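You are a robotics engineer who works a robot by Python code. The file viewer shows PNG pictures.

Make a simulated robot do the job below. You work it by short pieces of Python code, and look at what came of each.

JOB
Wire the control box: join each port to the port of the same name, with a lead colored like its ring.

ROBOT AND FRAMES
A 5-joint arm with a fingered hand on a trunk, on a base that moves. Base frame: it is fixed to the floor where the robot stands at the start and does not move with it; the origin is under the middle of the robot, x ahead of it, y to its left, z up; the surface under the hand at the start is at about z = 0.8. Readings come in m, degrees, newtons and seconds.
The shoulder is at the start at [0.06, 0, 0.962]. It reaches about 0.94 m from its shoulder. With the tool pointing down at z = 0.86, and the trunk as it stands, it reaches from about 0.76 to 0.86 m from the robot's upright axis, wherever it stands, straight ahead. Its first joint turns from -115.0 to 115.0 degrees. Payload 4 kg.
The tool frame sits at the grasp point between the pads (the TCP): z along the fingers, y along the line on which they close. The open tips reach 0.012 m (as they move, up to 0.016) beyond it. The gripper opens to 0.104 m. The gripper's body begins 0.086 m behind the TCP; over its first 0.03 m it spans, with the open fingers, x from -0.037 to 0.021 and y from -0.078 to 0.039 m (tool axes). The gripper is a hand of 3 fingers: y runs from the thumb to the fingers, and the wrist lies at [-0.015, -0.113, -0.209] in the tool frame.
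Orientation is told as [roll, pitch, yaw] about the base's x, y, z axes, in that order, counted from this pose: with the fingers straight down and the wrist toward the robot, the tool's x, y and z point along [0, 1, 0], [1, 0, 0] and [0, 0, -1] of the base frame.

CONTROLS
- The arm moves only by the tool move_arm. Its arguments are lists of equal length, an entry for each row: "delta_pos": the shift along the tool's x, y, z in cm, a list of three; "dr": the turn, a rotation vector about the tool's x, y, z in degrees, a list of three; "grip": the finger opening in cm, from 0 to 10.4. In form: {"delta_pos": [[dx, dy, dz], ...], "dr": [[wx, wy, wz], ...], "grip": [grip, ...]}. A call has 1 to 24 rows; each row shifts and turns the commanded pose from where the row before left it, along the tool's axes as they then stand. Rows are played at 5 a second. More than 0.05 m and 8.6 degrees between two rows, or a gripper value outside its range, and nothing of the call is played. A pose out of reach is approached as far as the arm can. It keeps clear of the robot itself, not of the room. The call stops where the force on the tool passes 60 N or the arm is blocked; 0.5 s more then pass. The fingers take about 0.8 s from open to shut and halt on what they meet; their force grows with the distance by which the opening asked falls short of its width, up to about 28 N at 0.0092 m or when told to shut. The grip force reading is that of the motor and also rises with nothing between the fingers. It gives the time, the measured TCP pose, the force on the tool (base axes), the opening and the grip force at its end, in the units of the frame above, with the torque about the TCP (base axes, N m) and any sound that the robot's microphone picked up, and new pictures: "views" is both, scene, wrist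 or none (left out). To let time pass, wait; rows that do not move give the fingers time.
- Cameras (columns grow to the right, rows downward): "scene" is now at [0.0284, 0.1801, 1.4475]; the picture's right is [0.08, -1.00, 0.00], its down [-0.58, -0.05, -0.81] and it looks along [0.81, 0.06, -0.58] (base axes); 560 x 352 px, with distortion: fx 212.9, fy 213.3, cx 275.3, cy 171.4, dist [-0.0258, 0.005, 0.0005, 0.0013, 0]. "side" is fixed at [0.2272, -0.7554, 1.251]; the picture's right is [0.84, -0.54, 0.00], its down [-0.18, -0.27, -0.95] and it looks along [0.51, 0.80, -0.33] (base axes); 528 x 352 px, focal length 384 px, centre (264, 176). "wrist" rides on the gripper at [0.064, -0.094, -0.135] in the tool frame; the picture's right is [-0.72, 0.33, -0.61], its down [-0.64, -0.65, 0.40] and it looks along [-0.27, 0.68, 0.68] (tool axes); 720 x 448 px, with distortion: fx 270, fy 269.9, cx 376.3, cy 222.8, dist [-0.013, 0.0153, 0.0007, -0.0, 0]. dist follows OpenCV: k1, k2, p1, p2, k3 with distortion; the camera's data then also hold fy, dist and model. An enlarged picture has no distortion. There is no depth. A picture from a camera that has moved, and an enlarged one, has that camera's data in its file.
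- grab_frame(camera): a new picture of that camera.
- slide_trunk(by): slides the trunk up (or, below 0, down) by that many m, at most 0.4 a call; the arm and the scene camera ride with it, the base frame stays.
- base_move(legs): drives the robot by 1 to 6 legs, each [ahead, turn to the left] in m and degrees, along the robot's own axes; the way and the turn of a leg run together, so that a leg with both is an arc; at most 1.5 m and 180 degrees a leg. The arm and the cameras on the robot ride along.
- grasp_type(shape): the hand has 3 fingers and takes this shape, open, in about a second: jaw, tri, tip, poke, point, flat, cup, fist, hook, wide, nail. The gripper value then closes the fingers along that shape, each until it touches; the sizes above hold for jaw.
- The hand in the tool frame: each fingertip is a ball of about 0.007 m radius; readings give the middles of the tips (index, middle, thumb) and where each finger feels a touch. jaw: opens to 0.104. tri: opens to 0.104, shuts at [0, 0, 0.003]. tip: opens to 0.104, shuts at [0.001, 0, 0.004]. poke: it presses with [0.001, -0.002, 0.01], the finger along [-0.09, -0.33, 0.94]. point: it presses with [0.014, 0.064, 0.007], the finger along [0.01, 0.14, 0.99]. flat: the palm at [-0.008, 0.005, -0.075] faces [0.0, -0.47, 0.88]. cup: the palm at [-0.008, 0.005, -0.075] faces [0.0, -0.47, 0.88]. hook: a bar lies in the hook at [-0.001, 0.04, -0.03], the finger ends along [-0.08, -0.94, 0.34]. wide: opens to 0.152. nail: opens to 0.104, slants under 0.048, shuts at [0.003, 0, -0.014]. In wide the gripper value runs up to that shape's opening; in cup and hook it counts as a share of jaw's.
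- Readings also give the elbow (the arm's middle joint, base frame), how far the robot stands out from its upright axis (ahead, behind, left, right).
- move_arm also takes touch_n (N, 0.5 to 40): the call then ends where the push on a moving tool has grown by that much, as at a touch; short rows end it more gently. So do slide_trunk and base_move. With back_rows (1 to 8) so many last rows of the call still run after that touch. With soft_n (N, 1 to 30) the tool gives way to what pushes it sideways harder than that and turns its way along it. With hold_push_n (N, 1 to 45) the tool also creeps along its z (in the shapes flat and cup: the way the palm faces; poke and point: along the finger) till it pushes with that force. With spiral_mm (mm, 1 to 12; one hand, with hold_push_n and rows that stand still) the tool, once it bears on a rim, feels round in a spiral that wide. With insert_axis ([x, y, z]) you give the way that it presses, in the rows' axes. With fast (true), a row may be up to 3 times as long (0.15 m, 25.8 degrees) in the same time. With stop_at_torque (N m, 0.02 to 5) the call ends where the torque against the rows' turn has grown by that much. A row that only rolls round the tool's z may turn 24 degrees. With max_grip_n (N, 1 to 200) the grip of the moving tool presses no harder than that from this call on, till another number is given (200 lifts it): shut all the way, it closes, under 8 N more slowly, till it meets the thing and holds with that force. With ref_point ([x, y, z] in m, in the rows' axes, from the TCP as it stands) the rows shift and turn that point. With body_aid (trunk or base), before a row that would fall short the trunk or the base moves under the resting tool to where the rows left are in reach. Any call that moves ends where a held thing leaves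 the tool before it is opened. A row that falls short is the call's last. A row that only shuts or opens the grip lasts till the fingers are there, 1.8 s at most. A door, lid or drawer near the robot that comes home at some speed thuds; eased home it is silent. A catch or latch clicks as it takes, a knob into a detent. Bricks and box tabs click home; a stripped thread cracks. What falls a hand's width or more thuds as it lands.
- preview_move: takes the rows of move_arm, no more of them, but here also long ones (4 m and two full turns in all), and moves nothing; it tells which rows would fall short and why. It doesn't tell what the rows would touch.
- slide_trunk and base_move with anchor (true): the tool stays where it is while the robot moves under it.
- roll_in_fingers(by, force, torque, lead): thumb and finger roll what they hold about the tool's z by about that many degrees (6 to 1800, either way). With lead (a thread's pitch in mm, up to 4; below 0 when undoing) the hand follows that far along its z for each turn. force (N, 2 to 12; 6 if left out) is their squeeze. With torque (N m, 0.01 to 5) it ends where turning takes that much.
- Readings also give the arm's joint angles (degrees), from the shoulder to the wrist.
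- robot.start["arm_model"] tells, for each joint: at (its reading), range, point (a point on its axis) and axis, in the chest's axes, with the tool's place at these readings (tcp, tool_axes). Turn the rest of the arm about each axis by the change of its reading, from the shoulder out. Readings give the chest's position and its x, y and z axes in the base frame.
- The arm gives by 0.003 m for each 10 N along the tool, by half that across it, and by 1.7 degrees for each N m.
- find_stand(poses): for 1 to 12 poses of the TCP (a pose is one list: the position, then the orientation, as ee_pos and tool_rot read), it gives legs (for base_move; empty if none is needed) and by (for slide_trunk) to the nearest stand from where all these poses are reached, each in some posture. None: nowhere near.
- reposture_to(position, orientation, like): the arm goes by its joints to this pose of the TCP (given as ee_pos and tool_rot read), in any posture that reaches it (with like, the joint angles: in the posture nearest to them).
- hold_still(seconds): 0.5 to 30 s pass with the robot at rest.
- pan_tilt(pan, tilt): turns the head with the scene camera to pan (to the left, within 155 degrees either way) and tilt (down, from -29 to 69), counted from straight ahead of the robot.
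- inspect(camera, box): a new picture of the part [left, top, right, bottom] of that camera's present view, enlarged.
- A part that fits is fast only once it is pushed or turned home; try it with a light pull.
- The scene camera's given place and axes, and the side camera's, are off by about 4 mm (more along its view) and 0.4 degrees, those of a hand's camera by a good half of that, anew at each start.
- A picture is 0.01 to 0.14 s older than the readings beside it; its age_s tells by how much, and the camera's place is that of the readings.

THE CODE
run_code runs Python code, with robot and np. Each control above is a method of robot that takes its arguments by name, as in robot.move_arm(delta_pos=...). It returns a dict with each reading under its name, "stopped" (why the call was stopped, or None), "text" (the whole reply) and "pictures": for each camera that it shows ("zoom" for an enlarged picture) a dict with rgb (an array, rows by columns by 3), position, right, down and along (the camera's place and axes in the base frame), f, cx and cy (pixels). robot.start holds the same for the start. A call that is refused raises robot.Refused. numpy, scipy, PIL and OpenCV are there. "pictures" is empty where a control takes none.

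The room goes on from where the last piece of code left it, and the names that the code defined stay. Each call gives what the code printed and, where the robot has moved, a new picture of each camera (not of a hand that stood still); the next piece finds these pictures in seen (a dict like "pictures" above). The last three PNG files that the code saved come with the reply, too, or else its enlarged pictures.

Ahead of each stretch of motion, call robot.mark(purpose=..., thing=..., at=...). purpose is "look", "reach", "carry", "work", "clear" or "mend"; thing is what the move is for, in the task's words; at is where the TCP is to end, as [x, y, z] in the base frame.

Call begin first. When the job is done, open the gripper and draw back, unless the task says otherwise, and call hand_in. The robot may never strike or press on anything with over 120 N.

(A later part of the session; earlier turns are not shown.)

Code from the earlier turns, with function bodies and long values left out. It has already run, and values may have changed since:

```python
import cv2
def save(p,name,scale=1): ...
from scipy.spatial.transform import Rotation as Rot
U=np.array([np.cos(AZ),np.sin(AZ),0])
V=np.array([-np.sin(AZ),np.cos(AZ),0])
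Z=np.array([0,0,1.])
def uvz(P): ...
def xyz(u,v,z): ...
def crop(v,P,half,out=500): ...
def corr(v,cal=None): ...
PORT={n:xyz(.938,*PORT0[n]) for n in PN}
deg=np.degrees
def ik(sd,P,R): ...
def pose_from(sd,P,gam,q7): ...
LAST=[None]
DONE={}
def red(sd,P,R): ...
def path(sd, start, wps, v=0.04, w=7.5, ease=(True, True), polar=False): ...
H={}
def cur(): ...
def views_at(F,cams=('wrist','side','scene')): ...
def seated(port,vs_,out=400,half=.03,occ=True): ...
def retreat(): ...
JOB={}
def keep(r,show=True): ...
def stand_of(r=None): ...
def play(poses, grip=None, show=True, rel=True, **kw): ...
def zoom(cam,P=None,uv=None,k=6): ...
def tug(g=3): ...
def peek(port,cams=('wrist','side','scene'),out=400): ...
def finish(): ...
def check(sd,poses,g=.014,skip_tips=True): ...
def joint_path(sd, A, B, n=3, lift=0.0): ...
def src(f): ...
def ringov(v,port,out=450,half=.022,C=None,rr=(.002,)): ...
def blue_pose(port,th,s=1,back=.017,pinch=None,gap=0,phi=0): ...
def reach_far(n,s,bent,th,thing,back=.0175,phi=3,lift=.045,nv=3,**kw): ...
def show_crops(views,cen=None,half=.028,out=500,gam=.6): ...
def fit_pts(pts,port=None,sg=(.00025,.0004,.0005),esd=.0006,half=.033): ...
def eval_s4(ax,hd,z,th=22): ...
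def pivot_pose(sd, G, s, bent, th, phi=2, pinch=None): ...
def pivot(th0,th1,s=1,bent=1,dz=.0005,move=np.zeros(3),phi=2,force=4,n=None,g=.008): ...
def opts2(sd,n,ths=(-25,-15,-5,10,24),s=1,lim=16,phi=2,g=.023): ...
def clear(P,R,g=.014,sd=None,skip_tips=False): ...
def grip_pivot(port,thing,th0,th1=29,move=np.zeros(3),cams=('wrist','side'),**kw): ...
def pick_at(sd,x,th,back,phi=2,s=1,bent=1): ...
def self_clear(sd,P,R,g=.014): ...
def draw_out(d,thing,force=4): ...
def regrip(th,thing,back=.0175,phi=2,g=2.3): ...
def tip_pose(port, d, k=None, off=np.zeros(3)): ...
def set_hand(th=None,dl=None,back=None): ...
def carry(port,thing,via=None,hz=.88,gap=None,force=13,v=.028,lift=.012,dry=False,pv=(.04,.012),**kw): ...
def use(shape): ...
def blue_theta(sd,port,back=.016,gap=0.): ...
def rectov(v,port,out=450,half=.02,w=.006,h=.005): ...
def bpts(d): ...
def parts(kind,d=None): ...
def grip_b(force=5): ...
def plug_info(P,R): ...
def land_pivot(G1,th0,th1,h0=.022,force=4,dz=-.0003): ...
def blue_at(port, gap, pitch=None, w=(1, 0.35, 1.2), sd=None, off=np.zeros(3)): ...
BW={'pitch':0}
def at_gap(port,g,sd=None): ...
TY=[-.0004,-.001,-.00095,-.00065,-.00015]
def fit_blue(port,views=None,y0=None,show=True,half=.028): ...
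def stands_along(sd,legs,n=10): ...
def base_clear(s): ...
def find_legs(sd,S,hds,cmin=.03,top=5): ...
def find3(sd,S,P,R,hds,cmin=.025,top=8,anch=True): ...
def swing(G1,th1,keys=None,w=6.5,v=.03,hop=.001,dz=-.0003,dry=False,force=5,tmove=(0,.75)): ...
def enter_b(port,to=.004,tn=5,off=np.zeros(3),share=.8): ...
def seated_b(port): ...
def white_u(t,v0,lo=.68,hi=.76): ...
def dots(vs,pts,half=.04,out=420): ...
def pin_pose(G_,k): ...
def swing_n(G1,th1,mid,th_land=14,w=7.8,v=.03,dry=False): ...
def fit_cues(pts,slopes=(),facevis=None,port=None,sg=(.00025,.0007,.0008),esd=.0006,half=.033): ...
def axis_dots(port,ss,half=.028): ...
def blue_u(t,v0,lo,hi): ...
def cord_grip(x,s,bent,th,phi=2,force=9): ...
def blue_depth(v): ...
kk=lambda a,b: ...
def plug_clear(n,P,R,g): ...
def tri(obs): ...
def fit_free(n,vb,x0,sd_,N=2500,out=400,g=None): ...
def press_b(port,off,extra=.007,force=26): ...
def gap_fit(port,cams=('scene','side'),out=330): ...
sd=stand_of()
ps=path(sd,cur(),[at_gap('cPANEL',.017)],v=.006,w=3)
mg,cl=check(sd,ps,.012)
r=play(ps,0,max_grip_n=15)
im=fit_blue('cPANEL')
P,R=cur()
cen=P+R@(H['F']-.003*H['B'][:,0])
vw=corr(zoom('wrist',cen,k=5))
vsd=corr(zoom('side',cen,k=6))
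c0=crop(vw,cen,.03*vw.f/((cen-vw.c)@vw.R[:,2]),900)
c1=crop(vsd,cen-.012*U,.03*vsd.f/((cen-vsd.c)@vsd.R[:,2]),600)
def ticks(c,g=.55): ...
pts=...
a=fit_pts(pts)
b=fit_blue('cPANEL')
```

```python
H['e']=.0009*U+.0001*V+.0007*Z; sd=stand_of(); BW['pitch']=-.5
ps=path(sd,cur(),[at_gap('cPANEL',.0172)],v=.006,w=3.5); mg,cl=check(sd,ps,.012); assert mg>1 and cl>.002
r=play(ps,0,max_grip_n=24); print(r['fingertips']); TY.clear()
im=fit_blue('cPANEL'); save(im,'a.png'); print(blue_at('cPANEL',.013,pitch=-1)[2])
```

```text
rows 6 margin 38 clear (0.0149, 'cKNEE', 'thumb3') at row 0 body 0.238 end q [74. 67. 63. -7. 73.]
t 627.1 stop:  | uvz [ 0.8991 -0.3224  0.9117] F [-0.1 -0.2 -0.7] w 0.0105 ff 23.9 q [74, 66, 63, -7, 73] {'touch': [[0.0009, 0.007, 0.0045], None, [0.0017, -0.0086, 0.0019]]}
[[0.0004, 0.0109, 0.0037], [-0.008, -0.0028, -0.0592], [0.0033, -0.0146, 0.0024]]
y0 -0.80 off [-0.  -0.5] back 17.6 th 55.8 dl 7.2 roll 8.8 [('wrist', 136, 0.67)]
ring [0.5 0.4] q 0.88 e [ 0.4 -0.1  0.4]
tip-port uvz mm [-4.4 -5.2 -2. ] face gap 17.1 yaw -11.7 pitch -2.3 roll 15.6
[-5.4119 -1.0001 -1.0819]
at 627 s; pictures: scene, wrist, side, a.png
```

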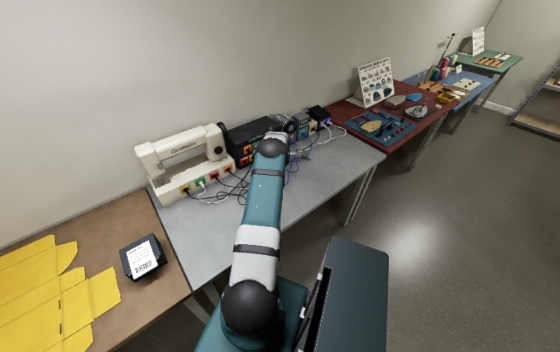

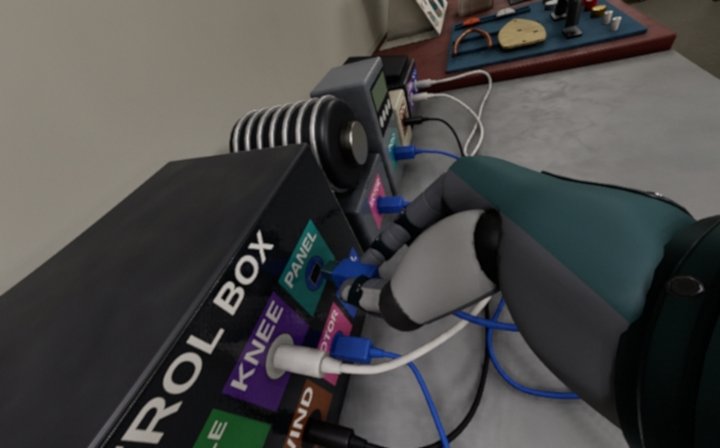

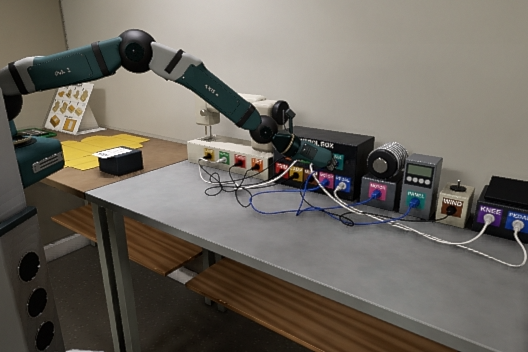

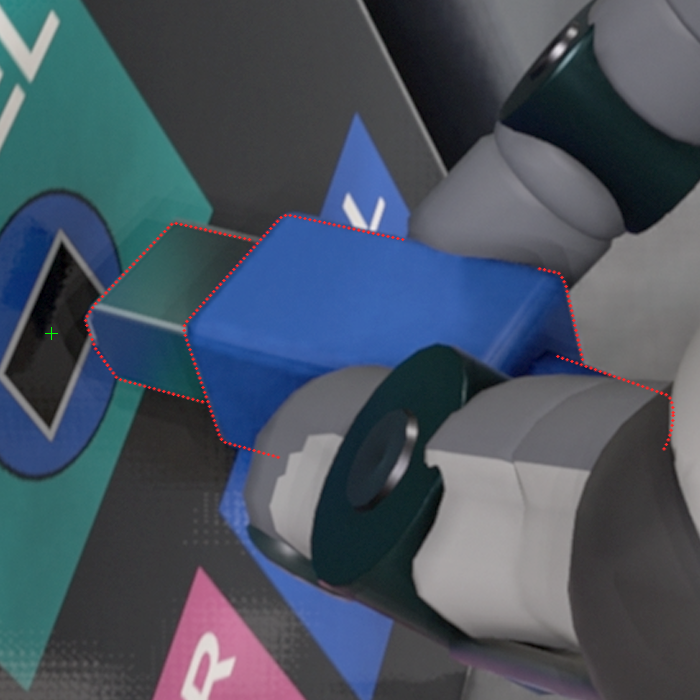

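```python
H['e']=.0007*U+.0*V+.0006*Z; sd=stand_of(); BW['pitch']=-1.5
x_=H['x'].copy(); H['x'][6]=6.5; set_hand(); tgt=at_gap('cPANEL',.017); H['x']=x_; set_hand()
ps=path(sd,cur(),[tgt],v=.006,w=4); mg,cl=check(sd,ps,.012); assert mg>1 and cl>.002
r=play(ps,0); print(r['fingertips']); TY.clear()
im=fit_blue('cPANEL'); save(im,'a.png'); print(blue_at('cPANEL',.013,pitch=-1)[2])
```

```text
rows 7 margin 38 clear (0.0151, 'cKNEE', 'thumb3') at row 6 body 0.238 end q [ 74.  67.  67. -20.  60.]
t 629.2 stop:  | uvz [ 0.8986 -0.3203  0.9132] F [ 0.3  0.5 -0.5] w 0.0103 ff 24.2 q [74, 67, 67, -20, 60] {'touch': [[0.001, 0.0074, 0.0036], None, [-0.0012, -0.0091, 0.0016]]}
[[0.0004, 0.0109, 0.0037], [-0.008, -0.0028, -0.0592], [0.0, -0.0128, 0.0016]]
y0 -0.85 off [-0. -1.] back 16.4 th 56.7 dl 1.5 roll 7.6 [('wrist', 133, 0.69)]
ring [0.7 1.2] q 0.81 e [ 0.7 -0.4  1.1]
tip-port uvz mm [-5.3  2.6 -0.9] face gap 18.3 yaw -0.5 pitch -3.0 roll 0.1
[-0.9707 -1.     -0.1806]
at 629 s; pictures: scene, wrist, side, a.png
```

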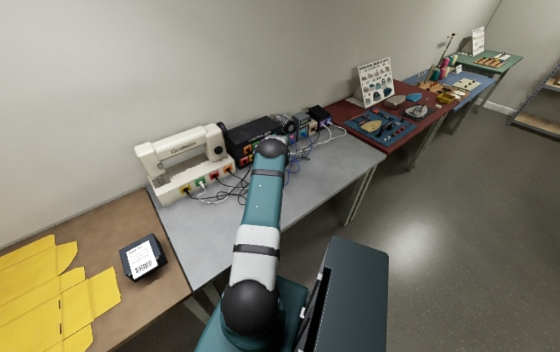

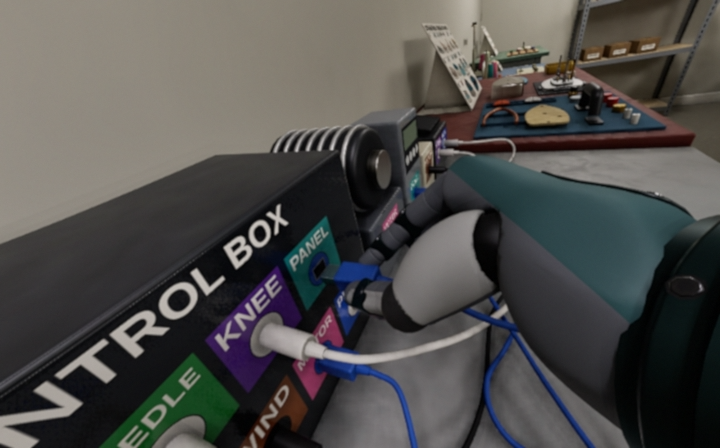

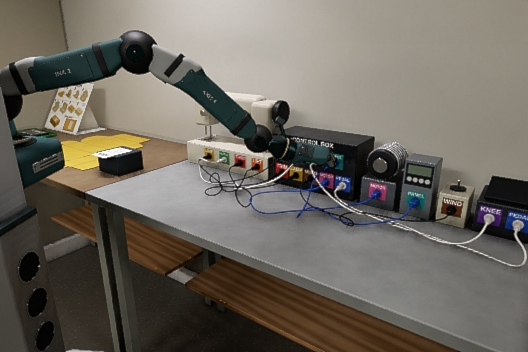

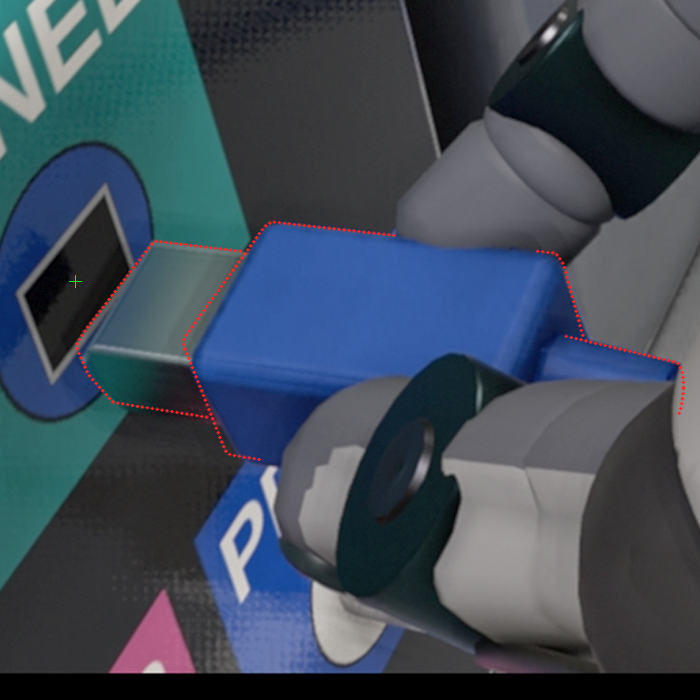

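```python
ims=[]
for i in range(3):
    r=keep(robot.hold_still(seconds=.5),False); print(r['fingertips'][0],r['fingertips'][2],r.get('touch'),r['finger_force'],r['gripper_width'])
    P,R=cur(); cen=P+R@(H['F']-.003*H['B'][:,0]); vw=corr(zoom('wrist',cen,k=5)); ims.append(crop(vw,cen,.03*vw.f/((cen-vw.c)@vw.R[:,2]),500).rgb)
save(np.hstack(ims),'a.png')
c0=crop(vw,cen,.03*vw.f/((cen-vw.c)@vw.R[:,2]),900); c0.name='wrist'; JOB['cr']=[c0]; JOB['views']=[vw]; save(ticks(c0),'b.png')
```

```text
[0.0004, 0.0109, 0.0037] [0.0, -0.0128, 0.0016] [[0.001, 0.0071, 0.0043], None, [-0.0009, -0.0091, 0.0017]] 24.3 0.0103
[0.0004, 0.0109, 0.0037] [0.0, -0.0128, 0.0016] [[0.0013, 0.0072, 0.0036], None, [-0.0002, -0.0088, 0.0014]] 23.8 0.0104
[0.0004, 0.0109, 0.0037] [0.0, -0.0128, 0.0016] [[0.0006, 0.0062, 0.004], None, [-0.0003, -0.0093, 0.0021]] 24.1 0.0104
at 631 s; pictures: scene, wrist, side, a.png, b.png
```

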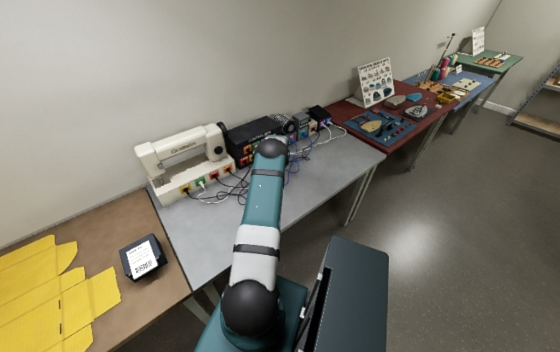

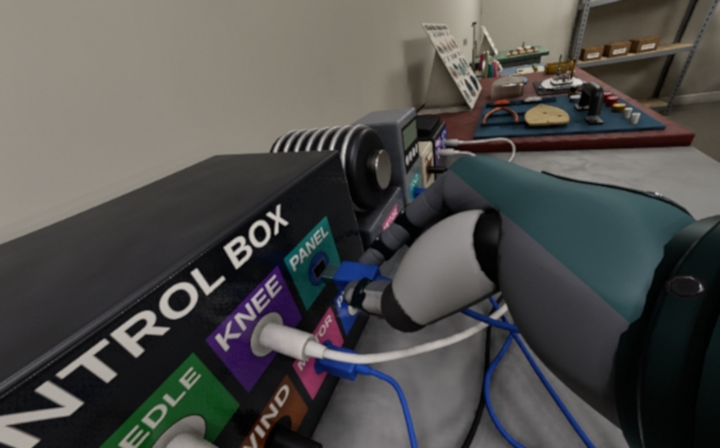

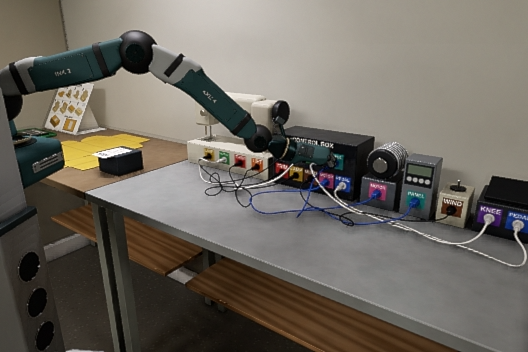

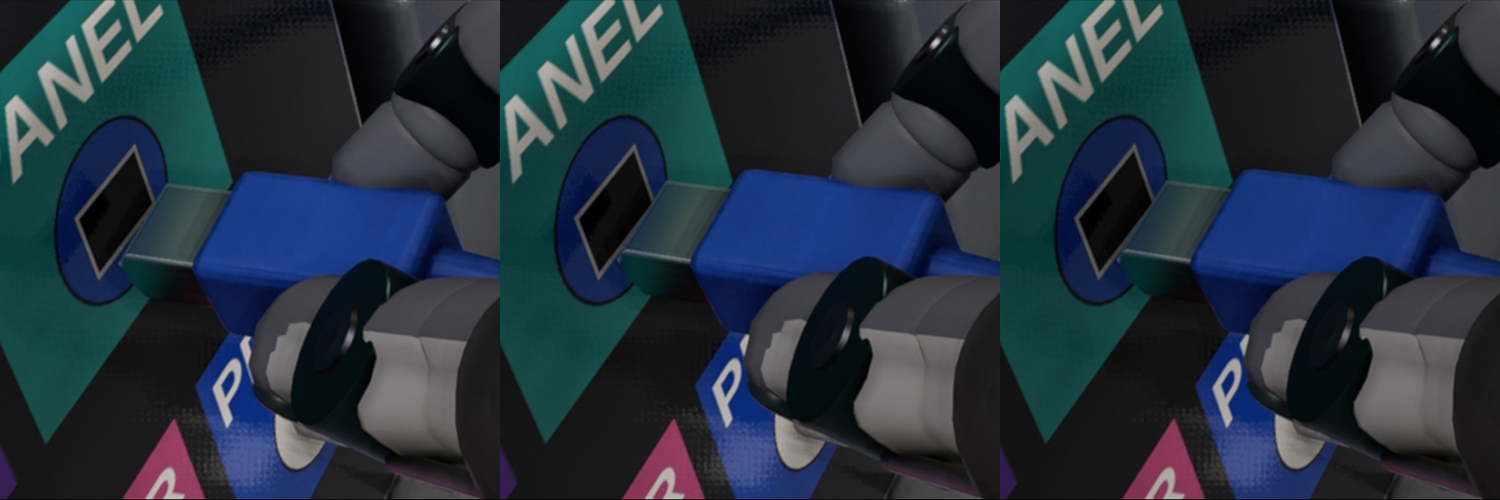

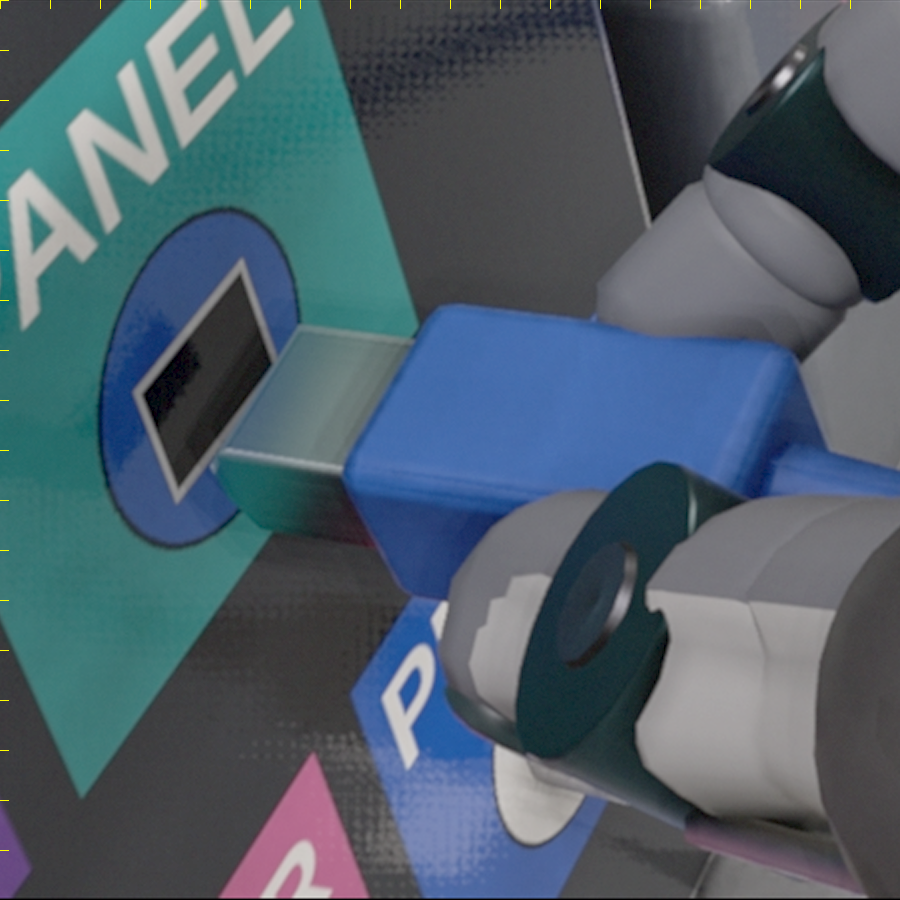

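```python
H['x'][4:7]=[57,2,2]; set_hand()
pts=[(0,(11,5.7,3.9),(226,452)),(0,(11,-5.7,3.9),(303,326)),(0,(11,5.7,-3.9),(266,530)),(0,(-.2,7.2,6.2),(346,474)),(0,(-.2,-7.2,6.2),(446,307)),(0,(-.2,7.2,-6.2),(405,591)),(0,(-27,-7.2,6.2),(788,349))]
a=fit_pts(pts); TY[:]=[-.001,-.00085,-.0008,-.0015]
b=fit_blue('cPANEL'); save(b,'a.png')
for pt in (None,0,-1,-2): print(pt,blue_at('cPANEL',.013,pitch=pt)[2])
```

```text
in hand: off [-0.9 -1.9] back 17.6 th 56.6 dl 2.2 roll 0.5 e [ 0.6 -0.4  0.9] res [-0.2  0.7  1.   0.6  0.5 -0.6 -1.4 -0.6 -1.7 -0.1  0.1 -0.1  1.7  0.3 -0.4 -0.7]
tip-port uvz mm [-5.2  1.5 -2.2] face gap 18.2 yaw -1.2 pitch -2.9 roll -7.1
y0 -1.14 off [-0.  -0.6] back 16.4 th 57.2 dl 2.5 roll 4.3 [('wrist', 137, 0.77)]
ring [0.7 1.2] q 0.81 e [ 0.7 -0.4  1. ]
tip-port uvz mm [-5.4  2.3 -0.8] face gap 18.4 yaw -1.6 pitch -3.4 roll -3.3
None [-1.8174 -4.9286 -0.3481]
0 [-3.1934 -0.0001 -0.6782]
-1 [-2.9404 -1.0001 -0.6127]
-2 [-2.6745 -2.0001 -0.5463]
at 631 s; pictures: a.png
```

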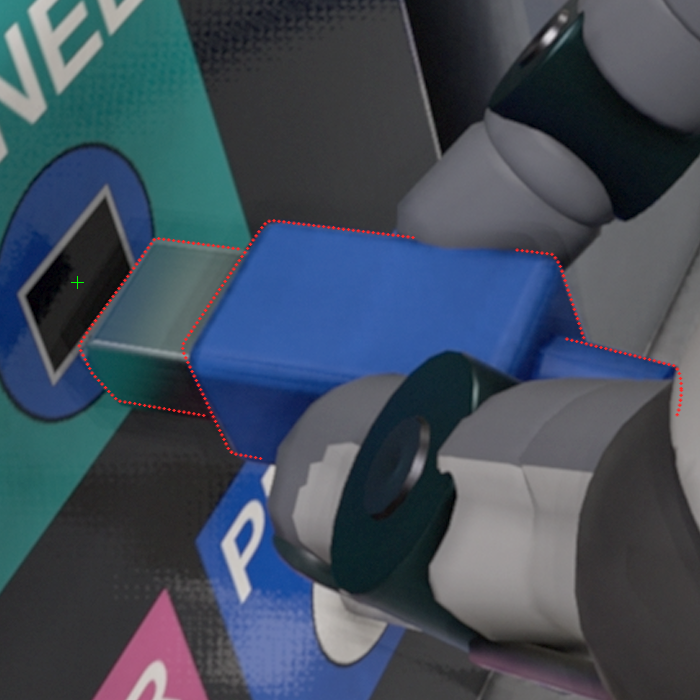

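```python
H['x'][6]=2.0; set_hand(); BW['pitch']=-1
sd=stand_of(LAST[0])
P1,R1,e=blue_at('cPANEL',.016,pitch=-1,sd=sd); print(e, (uvz(P1-cur()[0])*1e3).round(1), deg(Rot.from_matrix(R1@cur()[1].T).as_rotvec()).round(1))
robot.mark(purpose='work',thing='line the blue plug up with the PANEL port of the control box',at=P1.round(3).tolist())
ps=path(sd,cur(),[(P1,R1)],.006,4) if True else None
print(len(ps)); print(check(sd,ps,0))
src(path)
```

```text
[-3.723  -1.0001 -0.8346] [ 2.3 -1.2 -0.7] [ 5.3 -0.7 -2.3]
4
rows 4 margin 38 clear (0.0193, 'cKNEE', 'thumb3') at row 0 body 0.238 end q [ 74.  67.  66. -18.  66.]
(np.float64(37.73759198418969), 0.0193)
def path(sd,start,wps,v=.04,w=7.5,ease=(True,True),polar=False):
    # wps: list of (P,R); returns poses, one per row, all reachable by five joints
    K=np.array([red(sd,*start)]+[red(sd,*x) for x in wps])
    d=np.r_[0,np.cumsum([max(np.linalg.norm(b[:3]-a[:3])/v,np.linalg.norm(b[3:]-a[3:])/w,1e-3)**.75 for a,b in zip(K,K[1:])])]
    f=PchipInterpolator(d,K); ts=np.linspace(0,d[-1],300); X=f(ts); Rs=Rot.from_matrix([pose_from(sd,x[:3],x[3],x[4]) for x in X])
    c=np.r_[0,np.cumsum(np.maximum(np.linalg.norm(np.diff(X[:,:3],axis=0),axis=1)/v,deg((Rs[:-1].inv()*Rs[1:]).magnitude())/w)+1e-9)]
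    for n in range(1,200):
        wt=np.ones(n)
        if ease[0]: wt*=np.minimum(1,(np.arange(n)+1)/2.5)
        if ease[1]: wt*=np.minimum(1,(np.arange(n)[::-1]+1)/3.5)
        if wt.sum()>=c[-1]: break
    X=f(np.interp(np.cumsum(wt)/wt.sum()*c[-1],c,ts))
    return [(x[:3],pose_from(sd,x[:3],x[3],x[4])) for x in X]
at 631 s; pictures: none, as the robot has not moved
```

```python
r=play(ps,0)
print(r['finger_force'],r['fingertips'])
im=fit_blue('cPANEL'); save(im,'a.png')
save(peek('cPANEL'),'b.png')
```

```text
t 631.9 stop:  | uvz [ 0.9016 -0.3213  0.9121] F [ 0.9 -0.6 -0.3] w 0.0104 ff 23.5 q [74, 67, 66, -19, 66] {'touch': [[0.0015, 0.0066, 0.0034], None, [0.0001, -0.0094, 0.0015]]}
23.5 [[0.0004, 0.0109, 0.0037], [-0.008, -0.0028, -0.0592], [0.0, -0.0128, 0.0016]]
y0 -1.18 off [-0.  -0.8] back 16.1 th 56.5 dl 1.9 roll 0.5 [('wrist', 140, 0.83)]
ring [0.4 1. ] q 0.79 e [ 0.4 -0.5  0.8]
tip-port uvz mm [-2.9  0.5 -0.4] face gap 15.9 yaw -3.0 pitch -0.3 roll -2.3
at 632 s; pictures: scene, wrist, side, a.png, b.png
```

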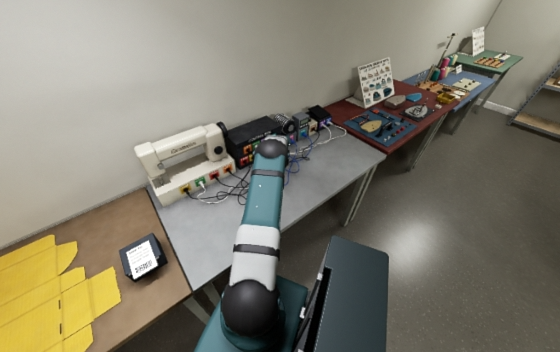

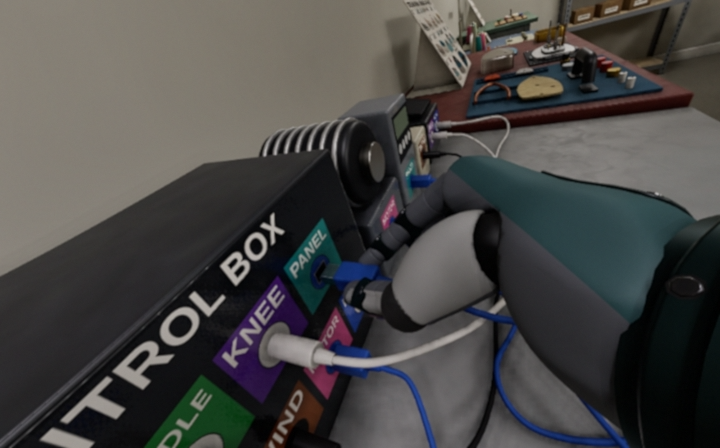

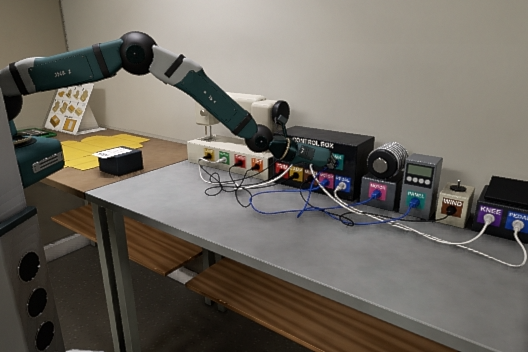

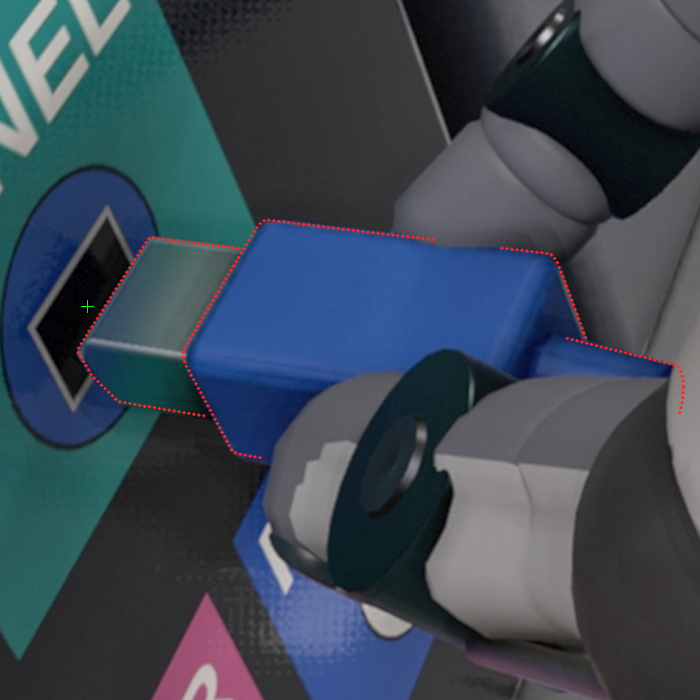

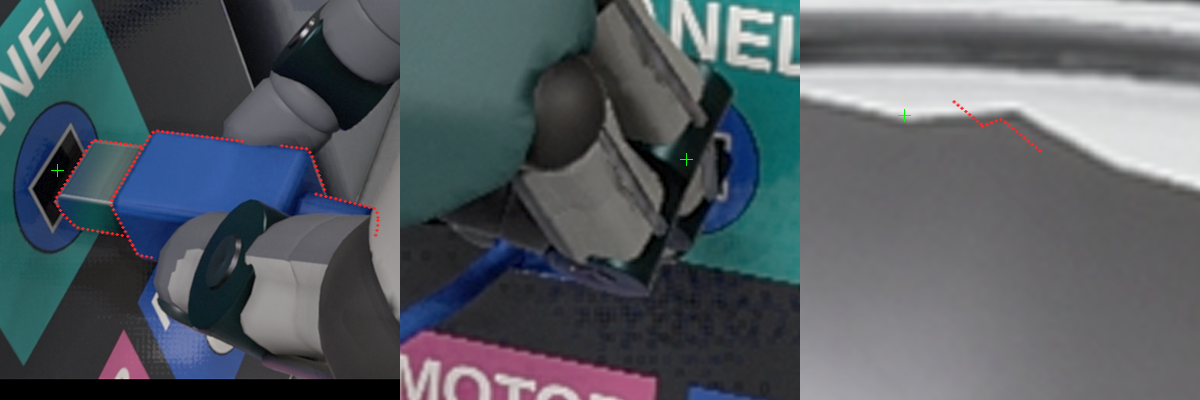

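```python
BW['pitch']=-.5
print(blue_at('cPANEL',.013,pitch=-.5)[2])
robot.mark(purpose='work',thing='push the blue plug into the PANEL port of the control box',at=at_gap('cPANEL',0)[0].round(3).tolist())
r=enter_b('cPANEL')
save(peek('cPANEL',cams=('wrist',),out=700),'a.png')
```

```text
[-3.3656 -0.5001 -0.8113]
pinch off axis [0.  1.7 0.3]
t 634.0 stop: stopped in row 8: the force on the tool changed by as much as was aske | uvz [ 0.908  -0.3222  0.9129] F [-1.5  0.4  0.3] w 0.0104 ff 23.5 q [74, 68, 63, -16, 67] {'touch': [[0.0007, 0.0075, 0.0041], None, [-0.0002, -0.0098, 0.0019]]}
gap by the hand 9.5 mm [[0.0004, 0.0109, 0.0037], [-0.008, -0.0028, -0.0592], [0.0, -0.0128, 0.0016]]
at 634 s; pictures: scene, wrist, side, a.png
```

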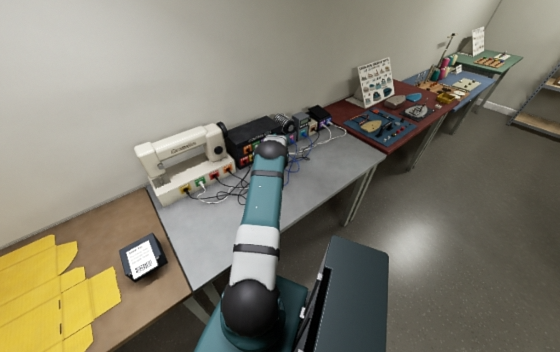

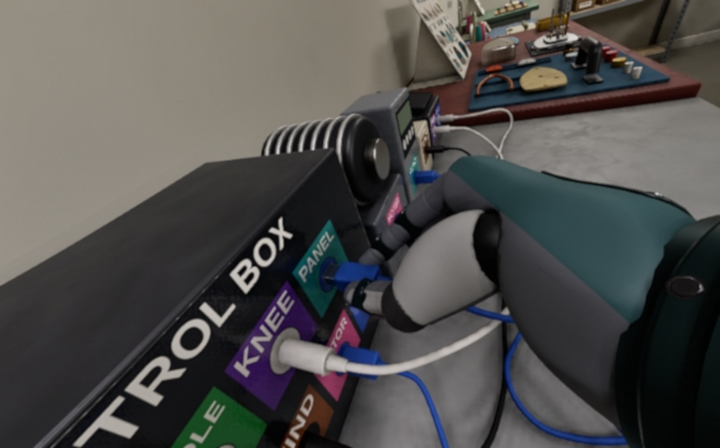

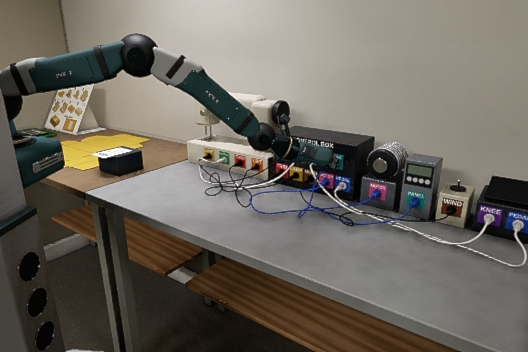

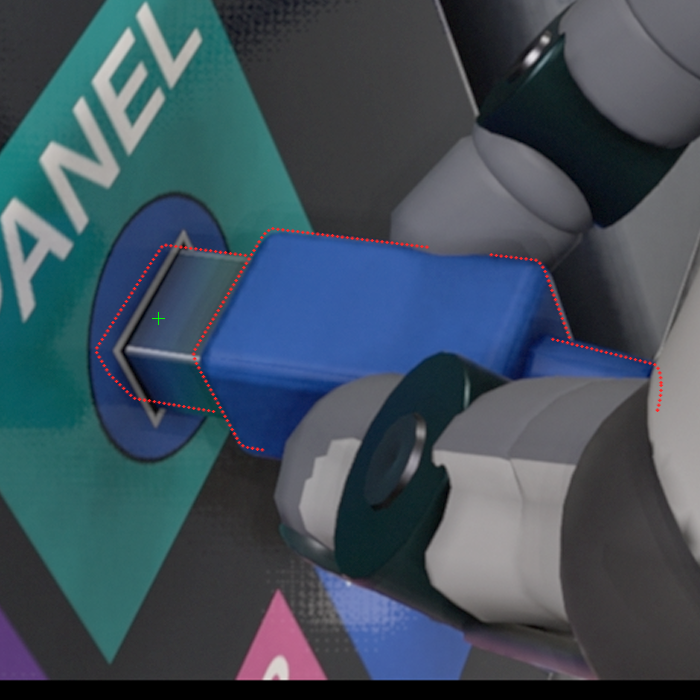

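```python
r=press_b('cPANEL',-.0011*V-.0003*Z,force=24)
print(r['force'])
save(seated_b('cPANEL'),'a.png')
```

```text
t 636.2 stop:  | uvz [ 0.9171 -0.3227  0.9132] F [-14.9   1.5   3.2] w 0.0104 ff 24.4 q [73, 70, 60, -13, 67] {'touch': [[0.0012, 0.0071, 0.0041], None, [-0.0018, -0.0089, 0.0025]], 'heard': 'snap'}
  err mm [-7.4  0.7  1.1] deg [ 0.41 -0.07  0.3 ]
snap [[0.0004, 0.0109, 0.0037], [-0.008, -0.0028, -0.0592], [-0.0013, -0.0127, 0.0021]] gap 0.4
[-14.4, -4.1, 3.2]
at 636 s; pictures: scene, wrist, side, a.png
```

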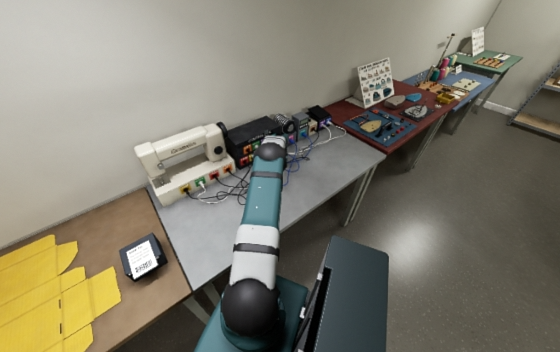

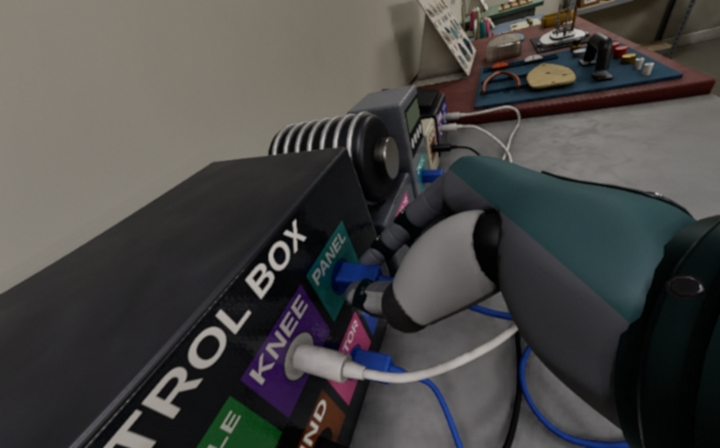

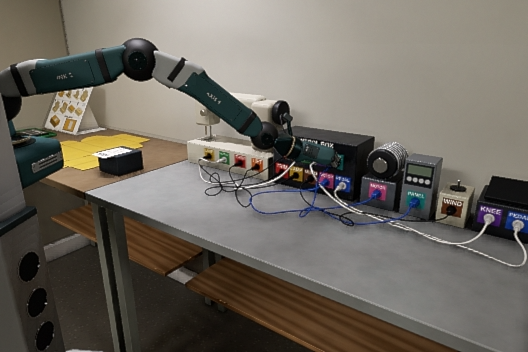

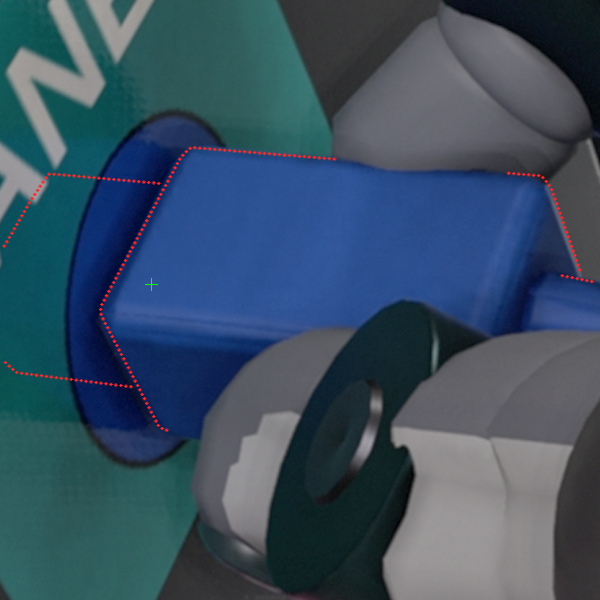

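```python
im=tug(); save(seated_b('cPANEL'),'a.png'); print(len(DONE),DONE)
```

```text
pull 2.9 N ff 2.9 None None moved 1.7
18 {'dTRIM': 'k2a', 'cTRIM': 'k2b', 'cLAMP': 'k3a', 'dLAMP': 'k3b', 'dKNEE': 'w2a', 'dPEDAL': 'w3b', 'cPEDAL': 'w3a', 'dWIND': 'k4a', 'cWIND': 'k4b', 'cLIFT': 'k1a', 'cNEEDLE': 'w1b', 'dLIFT': 'k1b', 'cMOTOR': 'b1b', 'dMOTOR': 'b1a', 'dNEEDLE': 'w1a', 'cKNEE': 'w2b', 'dPANEL': 'b2b', 'cPANEL': 'b2a'}
at 638 s; pictures: scene, wrist, side, a.png
```

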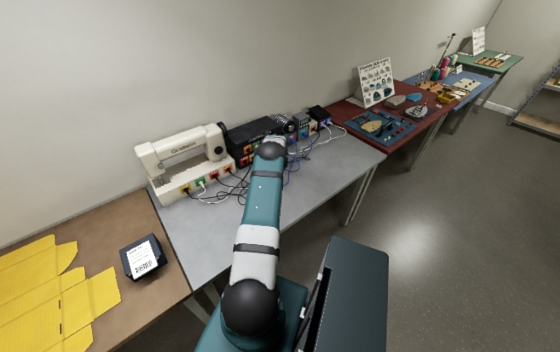

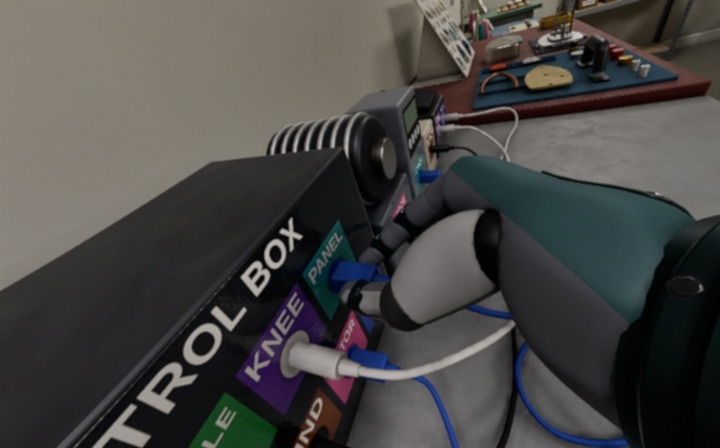

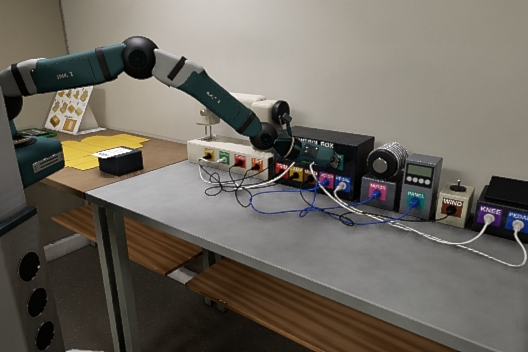

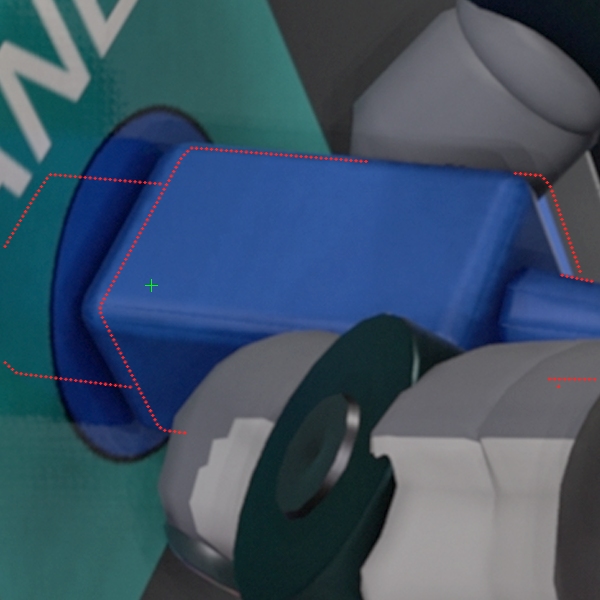

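```python
sd=stand_of(LAST[0]); P,R=cur()
print('tool axes in uvz',[uvz(R[:,i]).round(2) for i in range(3)], uvz(P))
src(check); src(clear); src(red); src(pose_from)
print(red(sd,P,R))
```

```text
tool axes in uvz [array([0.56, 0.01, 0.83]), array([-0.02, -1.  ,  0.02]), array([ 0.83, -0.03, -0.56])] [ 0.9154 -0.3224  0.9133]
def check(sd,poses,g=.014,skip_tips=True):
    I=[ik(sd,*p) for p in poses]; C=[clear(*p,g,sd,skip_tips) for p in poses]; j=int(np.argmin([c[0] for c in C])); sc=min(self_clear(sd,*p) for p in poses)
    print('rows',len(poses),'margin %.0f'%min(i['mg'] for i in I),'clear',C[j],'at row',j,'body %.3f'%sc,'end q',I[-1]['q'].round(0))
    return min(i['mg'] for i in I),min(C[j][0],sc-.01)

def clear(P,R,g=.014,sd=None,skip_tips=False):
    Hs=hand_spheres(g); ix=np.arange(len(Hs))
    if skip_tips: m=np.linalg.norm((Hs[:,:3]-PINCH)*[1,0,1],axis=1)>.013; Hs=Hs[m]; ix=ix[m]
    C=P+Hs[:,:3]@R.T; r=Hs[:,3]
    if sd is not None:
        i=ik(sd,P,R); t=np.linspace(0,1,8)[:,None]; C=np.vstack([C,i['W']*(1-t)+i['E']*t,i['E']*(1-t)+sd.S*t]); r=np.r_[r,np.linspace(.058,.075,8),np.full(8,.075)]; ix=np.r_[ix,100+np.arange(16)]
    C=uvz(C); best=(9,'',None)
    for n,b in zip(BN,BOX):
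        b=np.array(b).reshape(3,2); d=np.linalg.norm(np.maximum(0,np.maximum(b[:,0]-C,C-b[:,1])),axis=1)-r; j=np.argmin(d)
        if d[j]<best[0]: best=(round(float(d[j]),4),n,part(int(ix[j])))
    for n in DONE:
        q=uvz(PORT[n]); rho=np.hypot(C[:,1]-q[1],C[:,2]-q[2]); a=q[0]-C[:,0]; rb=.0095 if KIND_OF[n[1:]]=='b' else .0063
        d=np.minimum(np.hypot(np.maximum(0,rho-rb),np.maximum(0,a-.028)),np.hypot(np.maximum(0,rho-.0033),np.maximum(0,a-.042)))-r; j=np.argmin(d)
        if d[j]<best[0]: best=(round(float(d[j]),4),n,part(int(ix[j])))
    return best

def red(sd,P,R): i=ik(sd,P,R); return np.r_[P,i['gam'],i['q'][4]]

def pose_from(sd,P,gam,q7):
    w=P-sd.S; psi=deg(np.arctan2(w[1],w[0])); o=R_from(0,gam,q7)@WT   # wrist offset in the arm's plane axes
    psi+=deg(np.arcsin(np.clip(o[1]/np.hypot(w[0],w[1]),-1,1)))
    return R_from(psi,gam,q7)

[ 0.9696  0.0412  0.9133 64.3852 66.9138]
at 638 s; pictures: none, as the robot has not moved
```

```python
Pe=xyz(.75,-.27,1.0); Re=pose_from(sd,Pe,55,62)
wps=retreat()+[(Pe,Re)]
ps=path(sd,cur(),wps,.03,6)
d=np.array([np.linalg.norm(p[0]-P) for p in ps]); gs=np.interp(d,[0,.07,.19],[2.5,2.5,10.4])
print(d.round(3),gs.round(1))
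for p,g in zip(ps,gs): print(clear(*p,g/100,sd,True), round(ik(sd,*p)['mg']), round(self_clear(sd,*p),3))
```

```text
[0.011 0.034 0.063 0.09  0.118 0.146 0.17  0.186 0.194] [ 2.5  2.5  2.5  3.8  5.7  7.5  9.1 10.1 10.4]
(0.0141, 'cKNEE', 'thumb3') 38 0.239
(0.0262, 'cKNEE', 'thumb2') 37 0.233
(0.0488, 'cKNEE', 'thumb2') 36 0.224
(0.0702, 'cKNEE', 'thumb2') 35 0.209
(0.0957, 'cKNEE', 'thumb2') 34 0.192
(0.1239, 'cKNEE', 'thumb2') 33 0.175
(0.1441, 'cNEEDLE', 'thumb2') 33 0.16
(0.1582, 'cNEEDLE', 'thumb2') 32 0.15
(0.1656, 'cNEEDLE', 'thumb2') 32 0.144
at 638 s; pictures: none, as the robot has not moved
```

```python
robot.mark(purpose='clear',thing='let go of the blue plug in the PANEL port and draw back',at=Pe.round(3).tolist())
ps=path(sd,cur(),wps,.022,6)
d=np.array([np.linalg.norm(p[0]-P) for p in ps]); gs=np.interp(d,[0,.06,.185],[2.5,2.5,10.4])
r=play([(P-.0003*U,R)]*2+ps,[2.5,2.5]+list(gs),max_grip_n=200)
print(r['text'])
```

```text
t 641.0 stop:  | uvz [ 0.7502 -0.2698  1.0005] F [0.2 0.  0. ] w 0.0924 ff 0.0 q [80, 36, 103, -14, 62] {}
time: 641.0
ee_pos: [0.7967, 0.0288, 1.0007]
tool_rot: [46.4, 2.2, -73.1]
force: [0.2, 0.1, 0.0]
moment: [0.02, 0.02, 0.01]
gripper_width: 0.0924
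finger_force: 0.0
shape: tip
fingertips: [[0.0002, 0.0589, 0.0018], [-0.0094, -0.0039, -0.0474], [-0.0002, -0.06, 0.0003]]
joint angles: [79.9, 35.9, 0.0, 103.0, 0.0, -13.9, 62.0]
elbow: [0.3808, 0.2077, 1.3814]
joints allow a turn about the tool's z of: [0.0, 0.0]
trunk travel left (down, up): [-0.642, 0.348]
robot x, y, heading: [0.1442, 0.2676, 51.8]
stands out: [0.286, 0.286, 0.326, 0.726]
chest position: [0.1403, 0.2705, 1.1278]
chest axes: [[0.6201, 0.7845, -0.0001], [-0.7845, 0.6201, 0.0003], [0.0002, -0.0001, 1.0]]
head pan, tilt: [-68.0, 44.1]
at 641 s; pictures: scene, wrist, side
```

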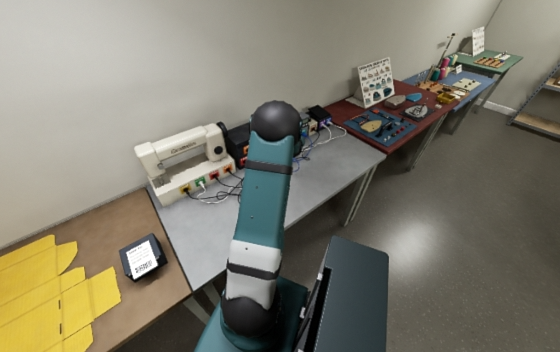

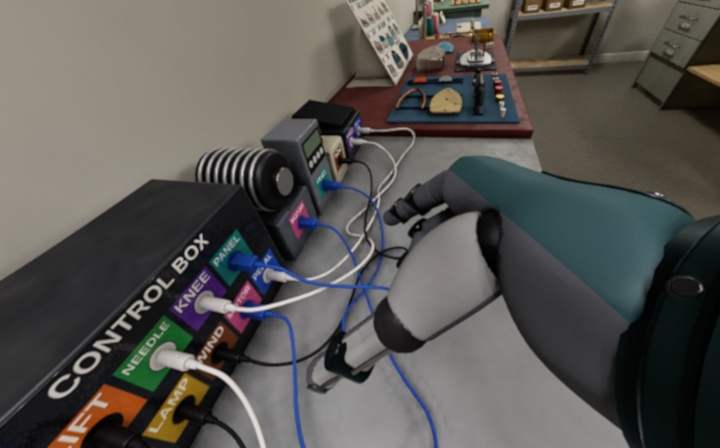

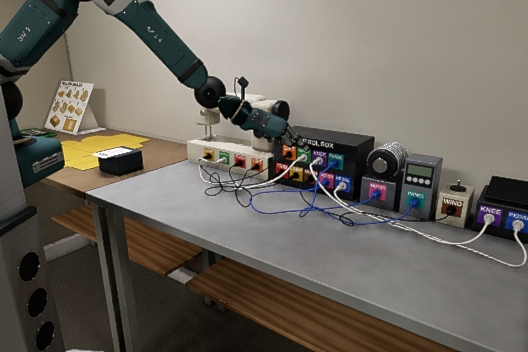

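```python
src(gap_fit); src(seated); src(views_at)
from PIL import Image, ImageDraw
def tile(cam,names,k=6,half=.04,out=260):
    ims=[]
    for n in names:
        try:
            v=zoom(cam,PORT[n]-.012*U,k=k)
            c=v.proj(PORT[n]-.012*U); s=v.f*half/np.linalg.norm(PORT[n]-v.c)
            im=Image.fromarray(v.rgb if hasattr(v,'rgb') else v.im).crop((int(c[0]-s),int(c[1]-s),int(c[0]+s),int(c[1]+s))).resize((out,out),Image.LANCZOS)
        except Exception as e:
            print(n,e); im=Image.new('RGB',(out,out))
        ImageDraw.Draw(im).text((3,3),n,fill=(255,255,0)); ims.append(np.array(im))
    return ims
names=sorted(PORT,key=lambda n:(-round(uvz(PORT[n])[1],2),-PORT[n][2]))
print(names)
ims=tile('side',names)
save(np.vstack([np.hstack(ims[i:i+6]) for i in range(0,18,6)]),'a.png')
```

```text
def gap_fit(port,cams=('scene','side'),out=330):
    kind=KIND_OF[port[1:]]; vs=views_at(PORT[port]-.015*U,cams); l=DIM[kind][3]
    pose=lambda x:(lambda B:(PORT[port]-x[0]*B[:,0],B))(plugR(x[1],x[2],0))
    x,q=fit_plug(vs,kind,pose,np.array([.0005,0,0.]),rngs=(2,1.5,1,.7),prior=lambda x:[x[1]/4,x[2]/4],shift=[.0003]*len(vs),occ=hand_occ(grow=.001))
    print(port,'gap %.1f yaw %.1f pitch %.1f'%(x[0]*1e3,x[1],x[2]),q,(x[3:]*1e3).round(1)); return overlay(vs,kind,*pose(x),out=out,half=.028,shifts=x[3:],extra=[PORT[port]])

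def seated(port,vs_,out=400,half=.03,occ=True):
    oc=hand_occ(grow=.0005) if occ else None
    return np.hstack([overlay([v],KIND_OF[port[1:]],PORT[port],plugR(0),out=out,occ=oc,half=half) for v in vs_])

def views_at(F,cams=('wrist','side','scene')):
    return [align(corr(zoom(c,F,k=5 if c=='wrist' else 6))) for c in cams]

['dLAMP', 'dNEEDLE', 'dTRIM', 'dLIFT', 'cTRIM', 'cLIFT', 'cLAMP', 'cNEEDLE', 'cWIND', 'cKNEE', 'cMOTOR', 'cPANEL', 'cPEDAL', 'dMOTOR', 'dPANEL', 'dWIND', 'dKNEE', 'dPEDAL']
at 646 s; pictures: a.png
```

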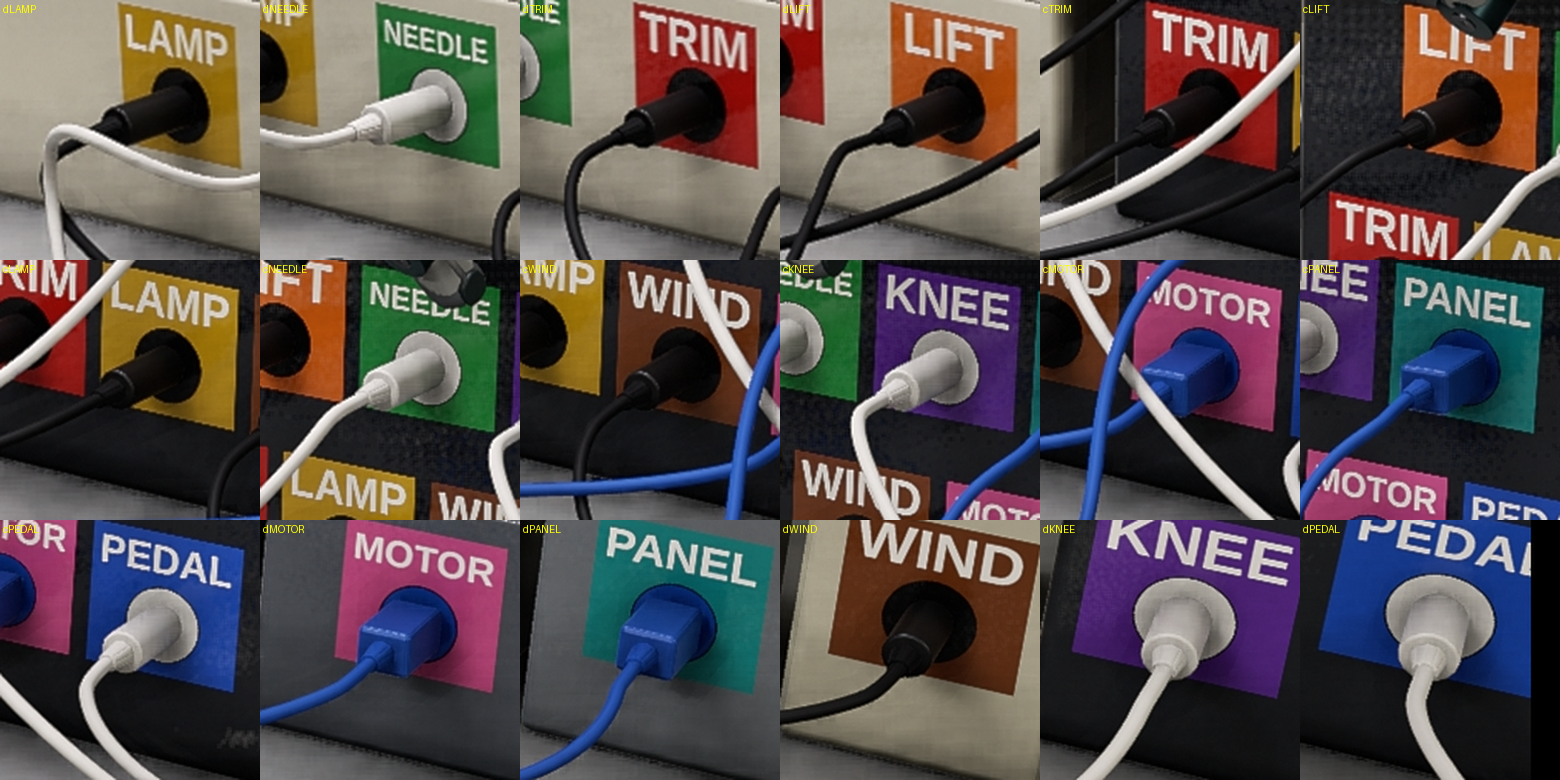

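```python
nw=['cLIFT','cLAMP','cNEEDLE','cWIND','cKNEE','cMOTOR','cPANEL','cPEDAL','dMOTOR','dPANEL','dWIND','dKNEE','dPEDAL']
ims=tile('wrist',nw,half=.035,out=300)
ims+= [np.zeros_like(ims[0])]*2
save(np.vstack([np.hstack(ims[i:i+5]) for i in range(0,15,5)]),'a.png')
ims=tile('scene',['dLAMP','dNEEDLE','dTRIM','dLIFT','cTRIM'],half=.04,out=300)
save(np.hstack(ims),'b.png')
r=robot.inspect(camera='side',box=[180,120,528,280]); save(r['pictures']['zoom']['rgb'],'c.png')
```

```text
at 652 s; pictures: a.png, b.png, c.png
```

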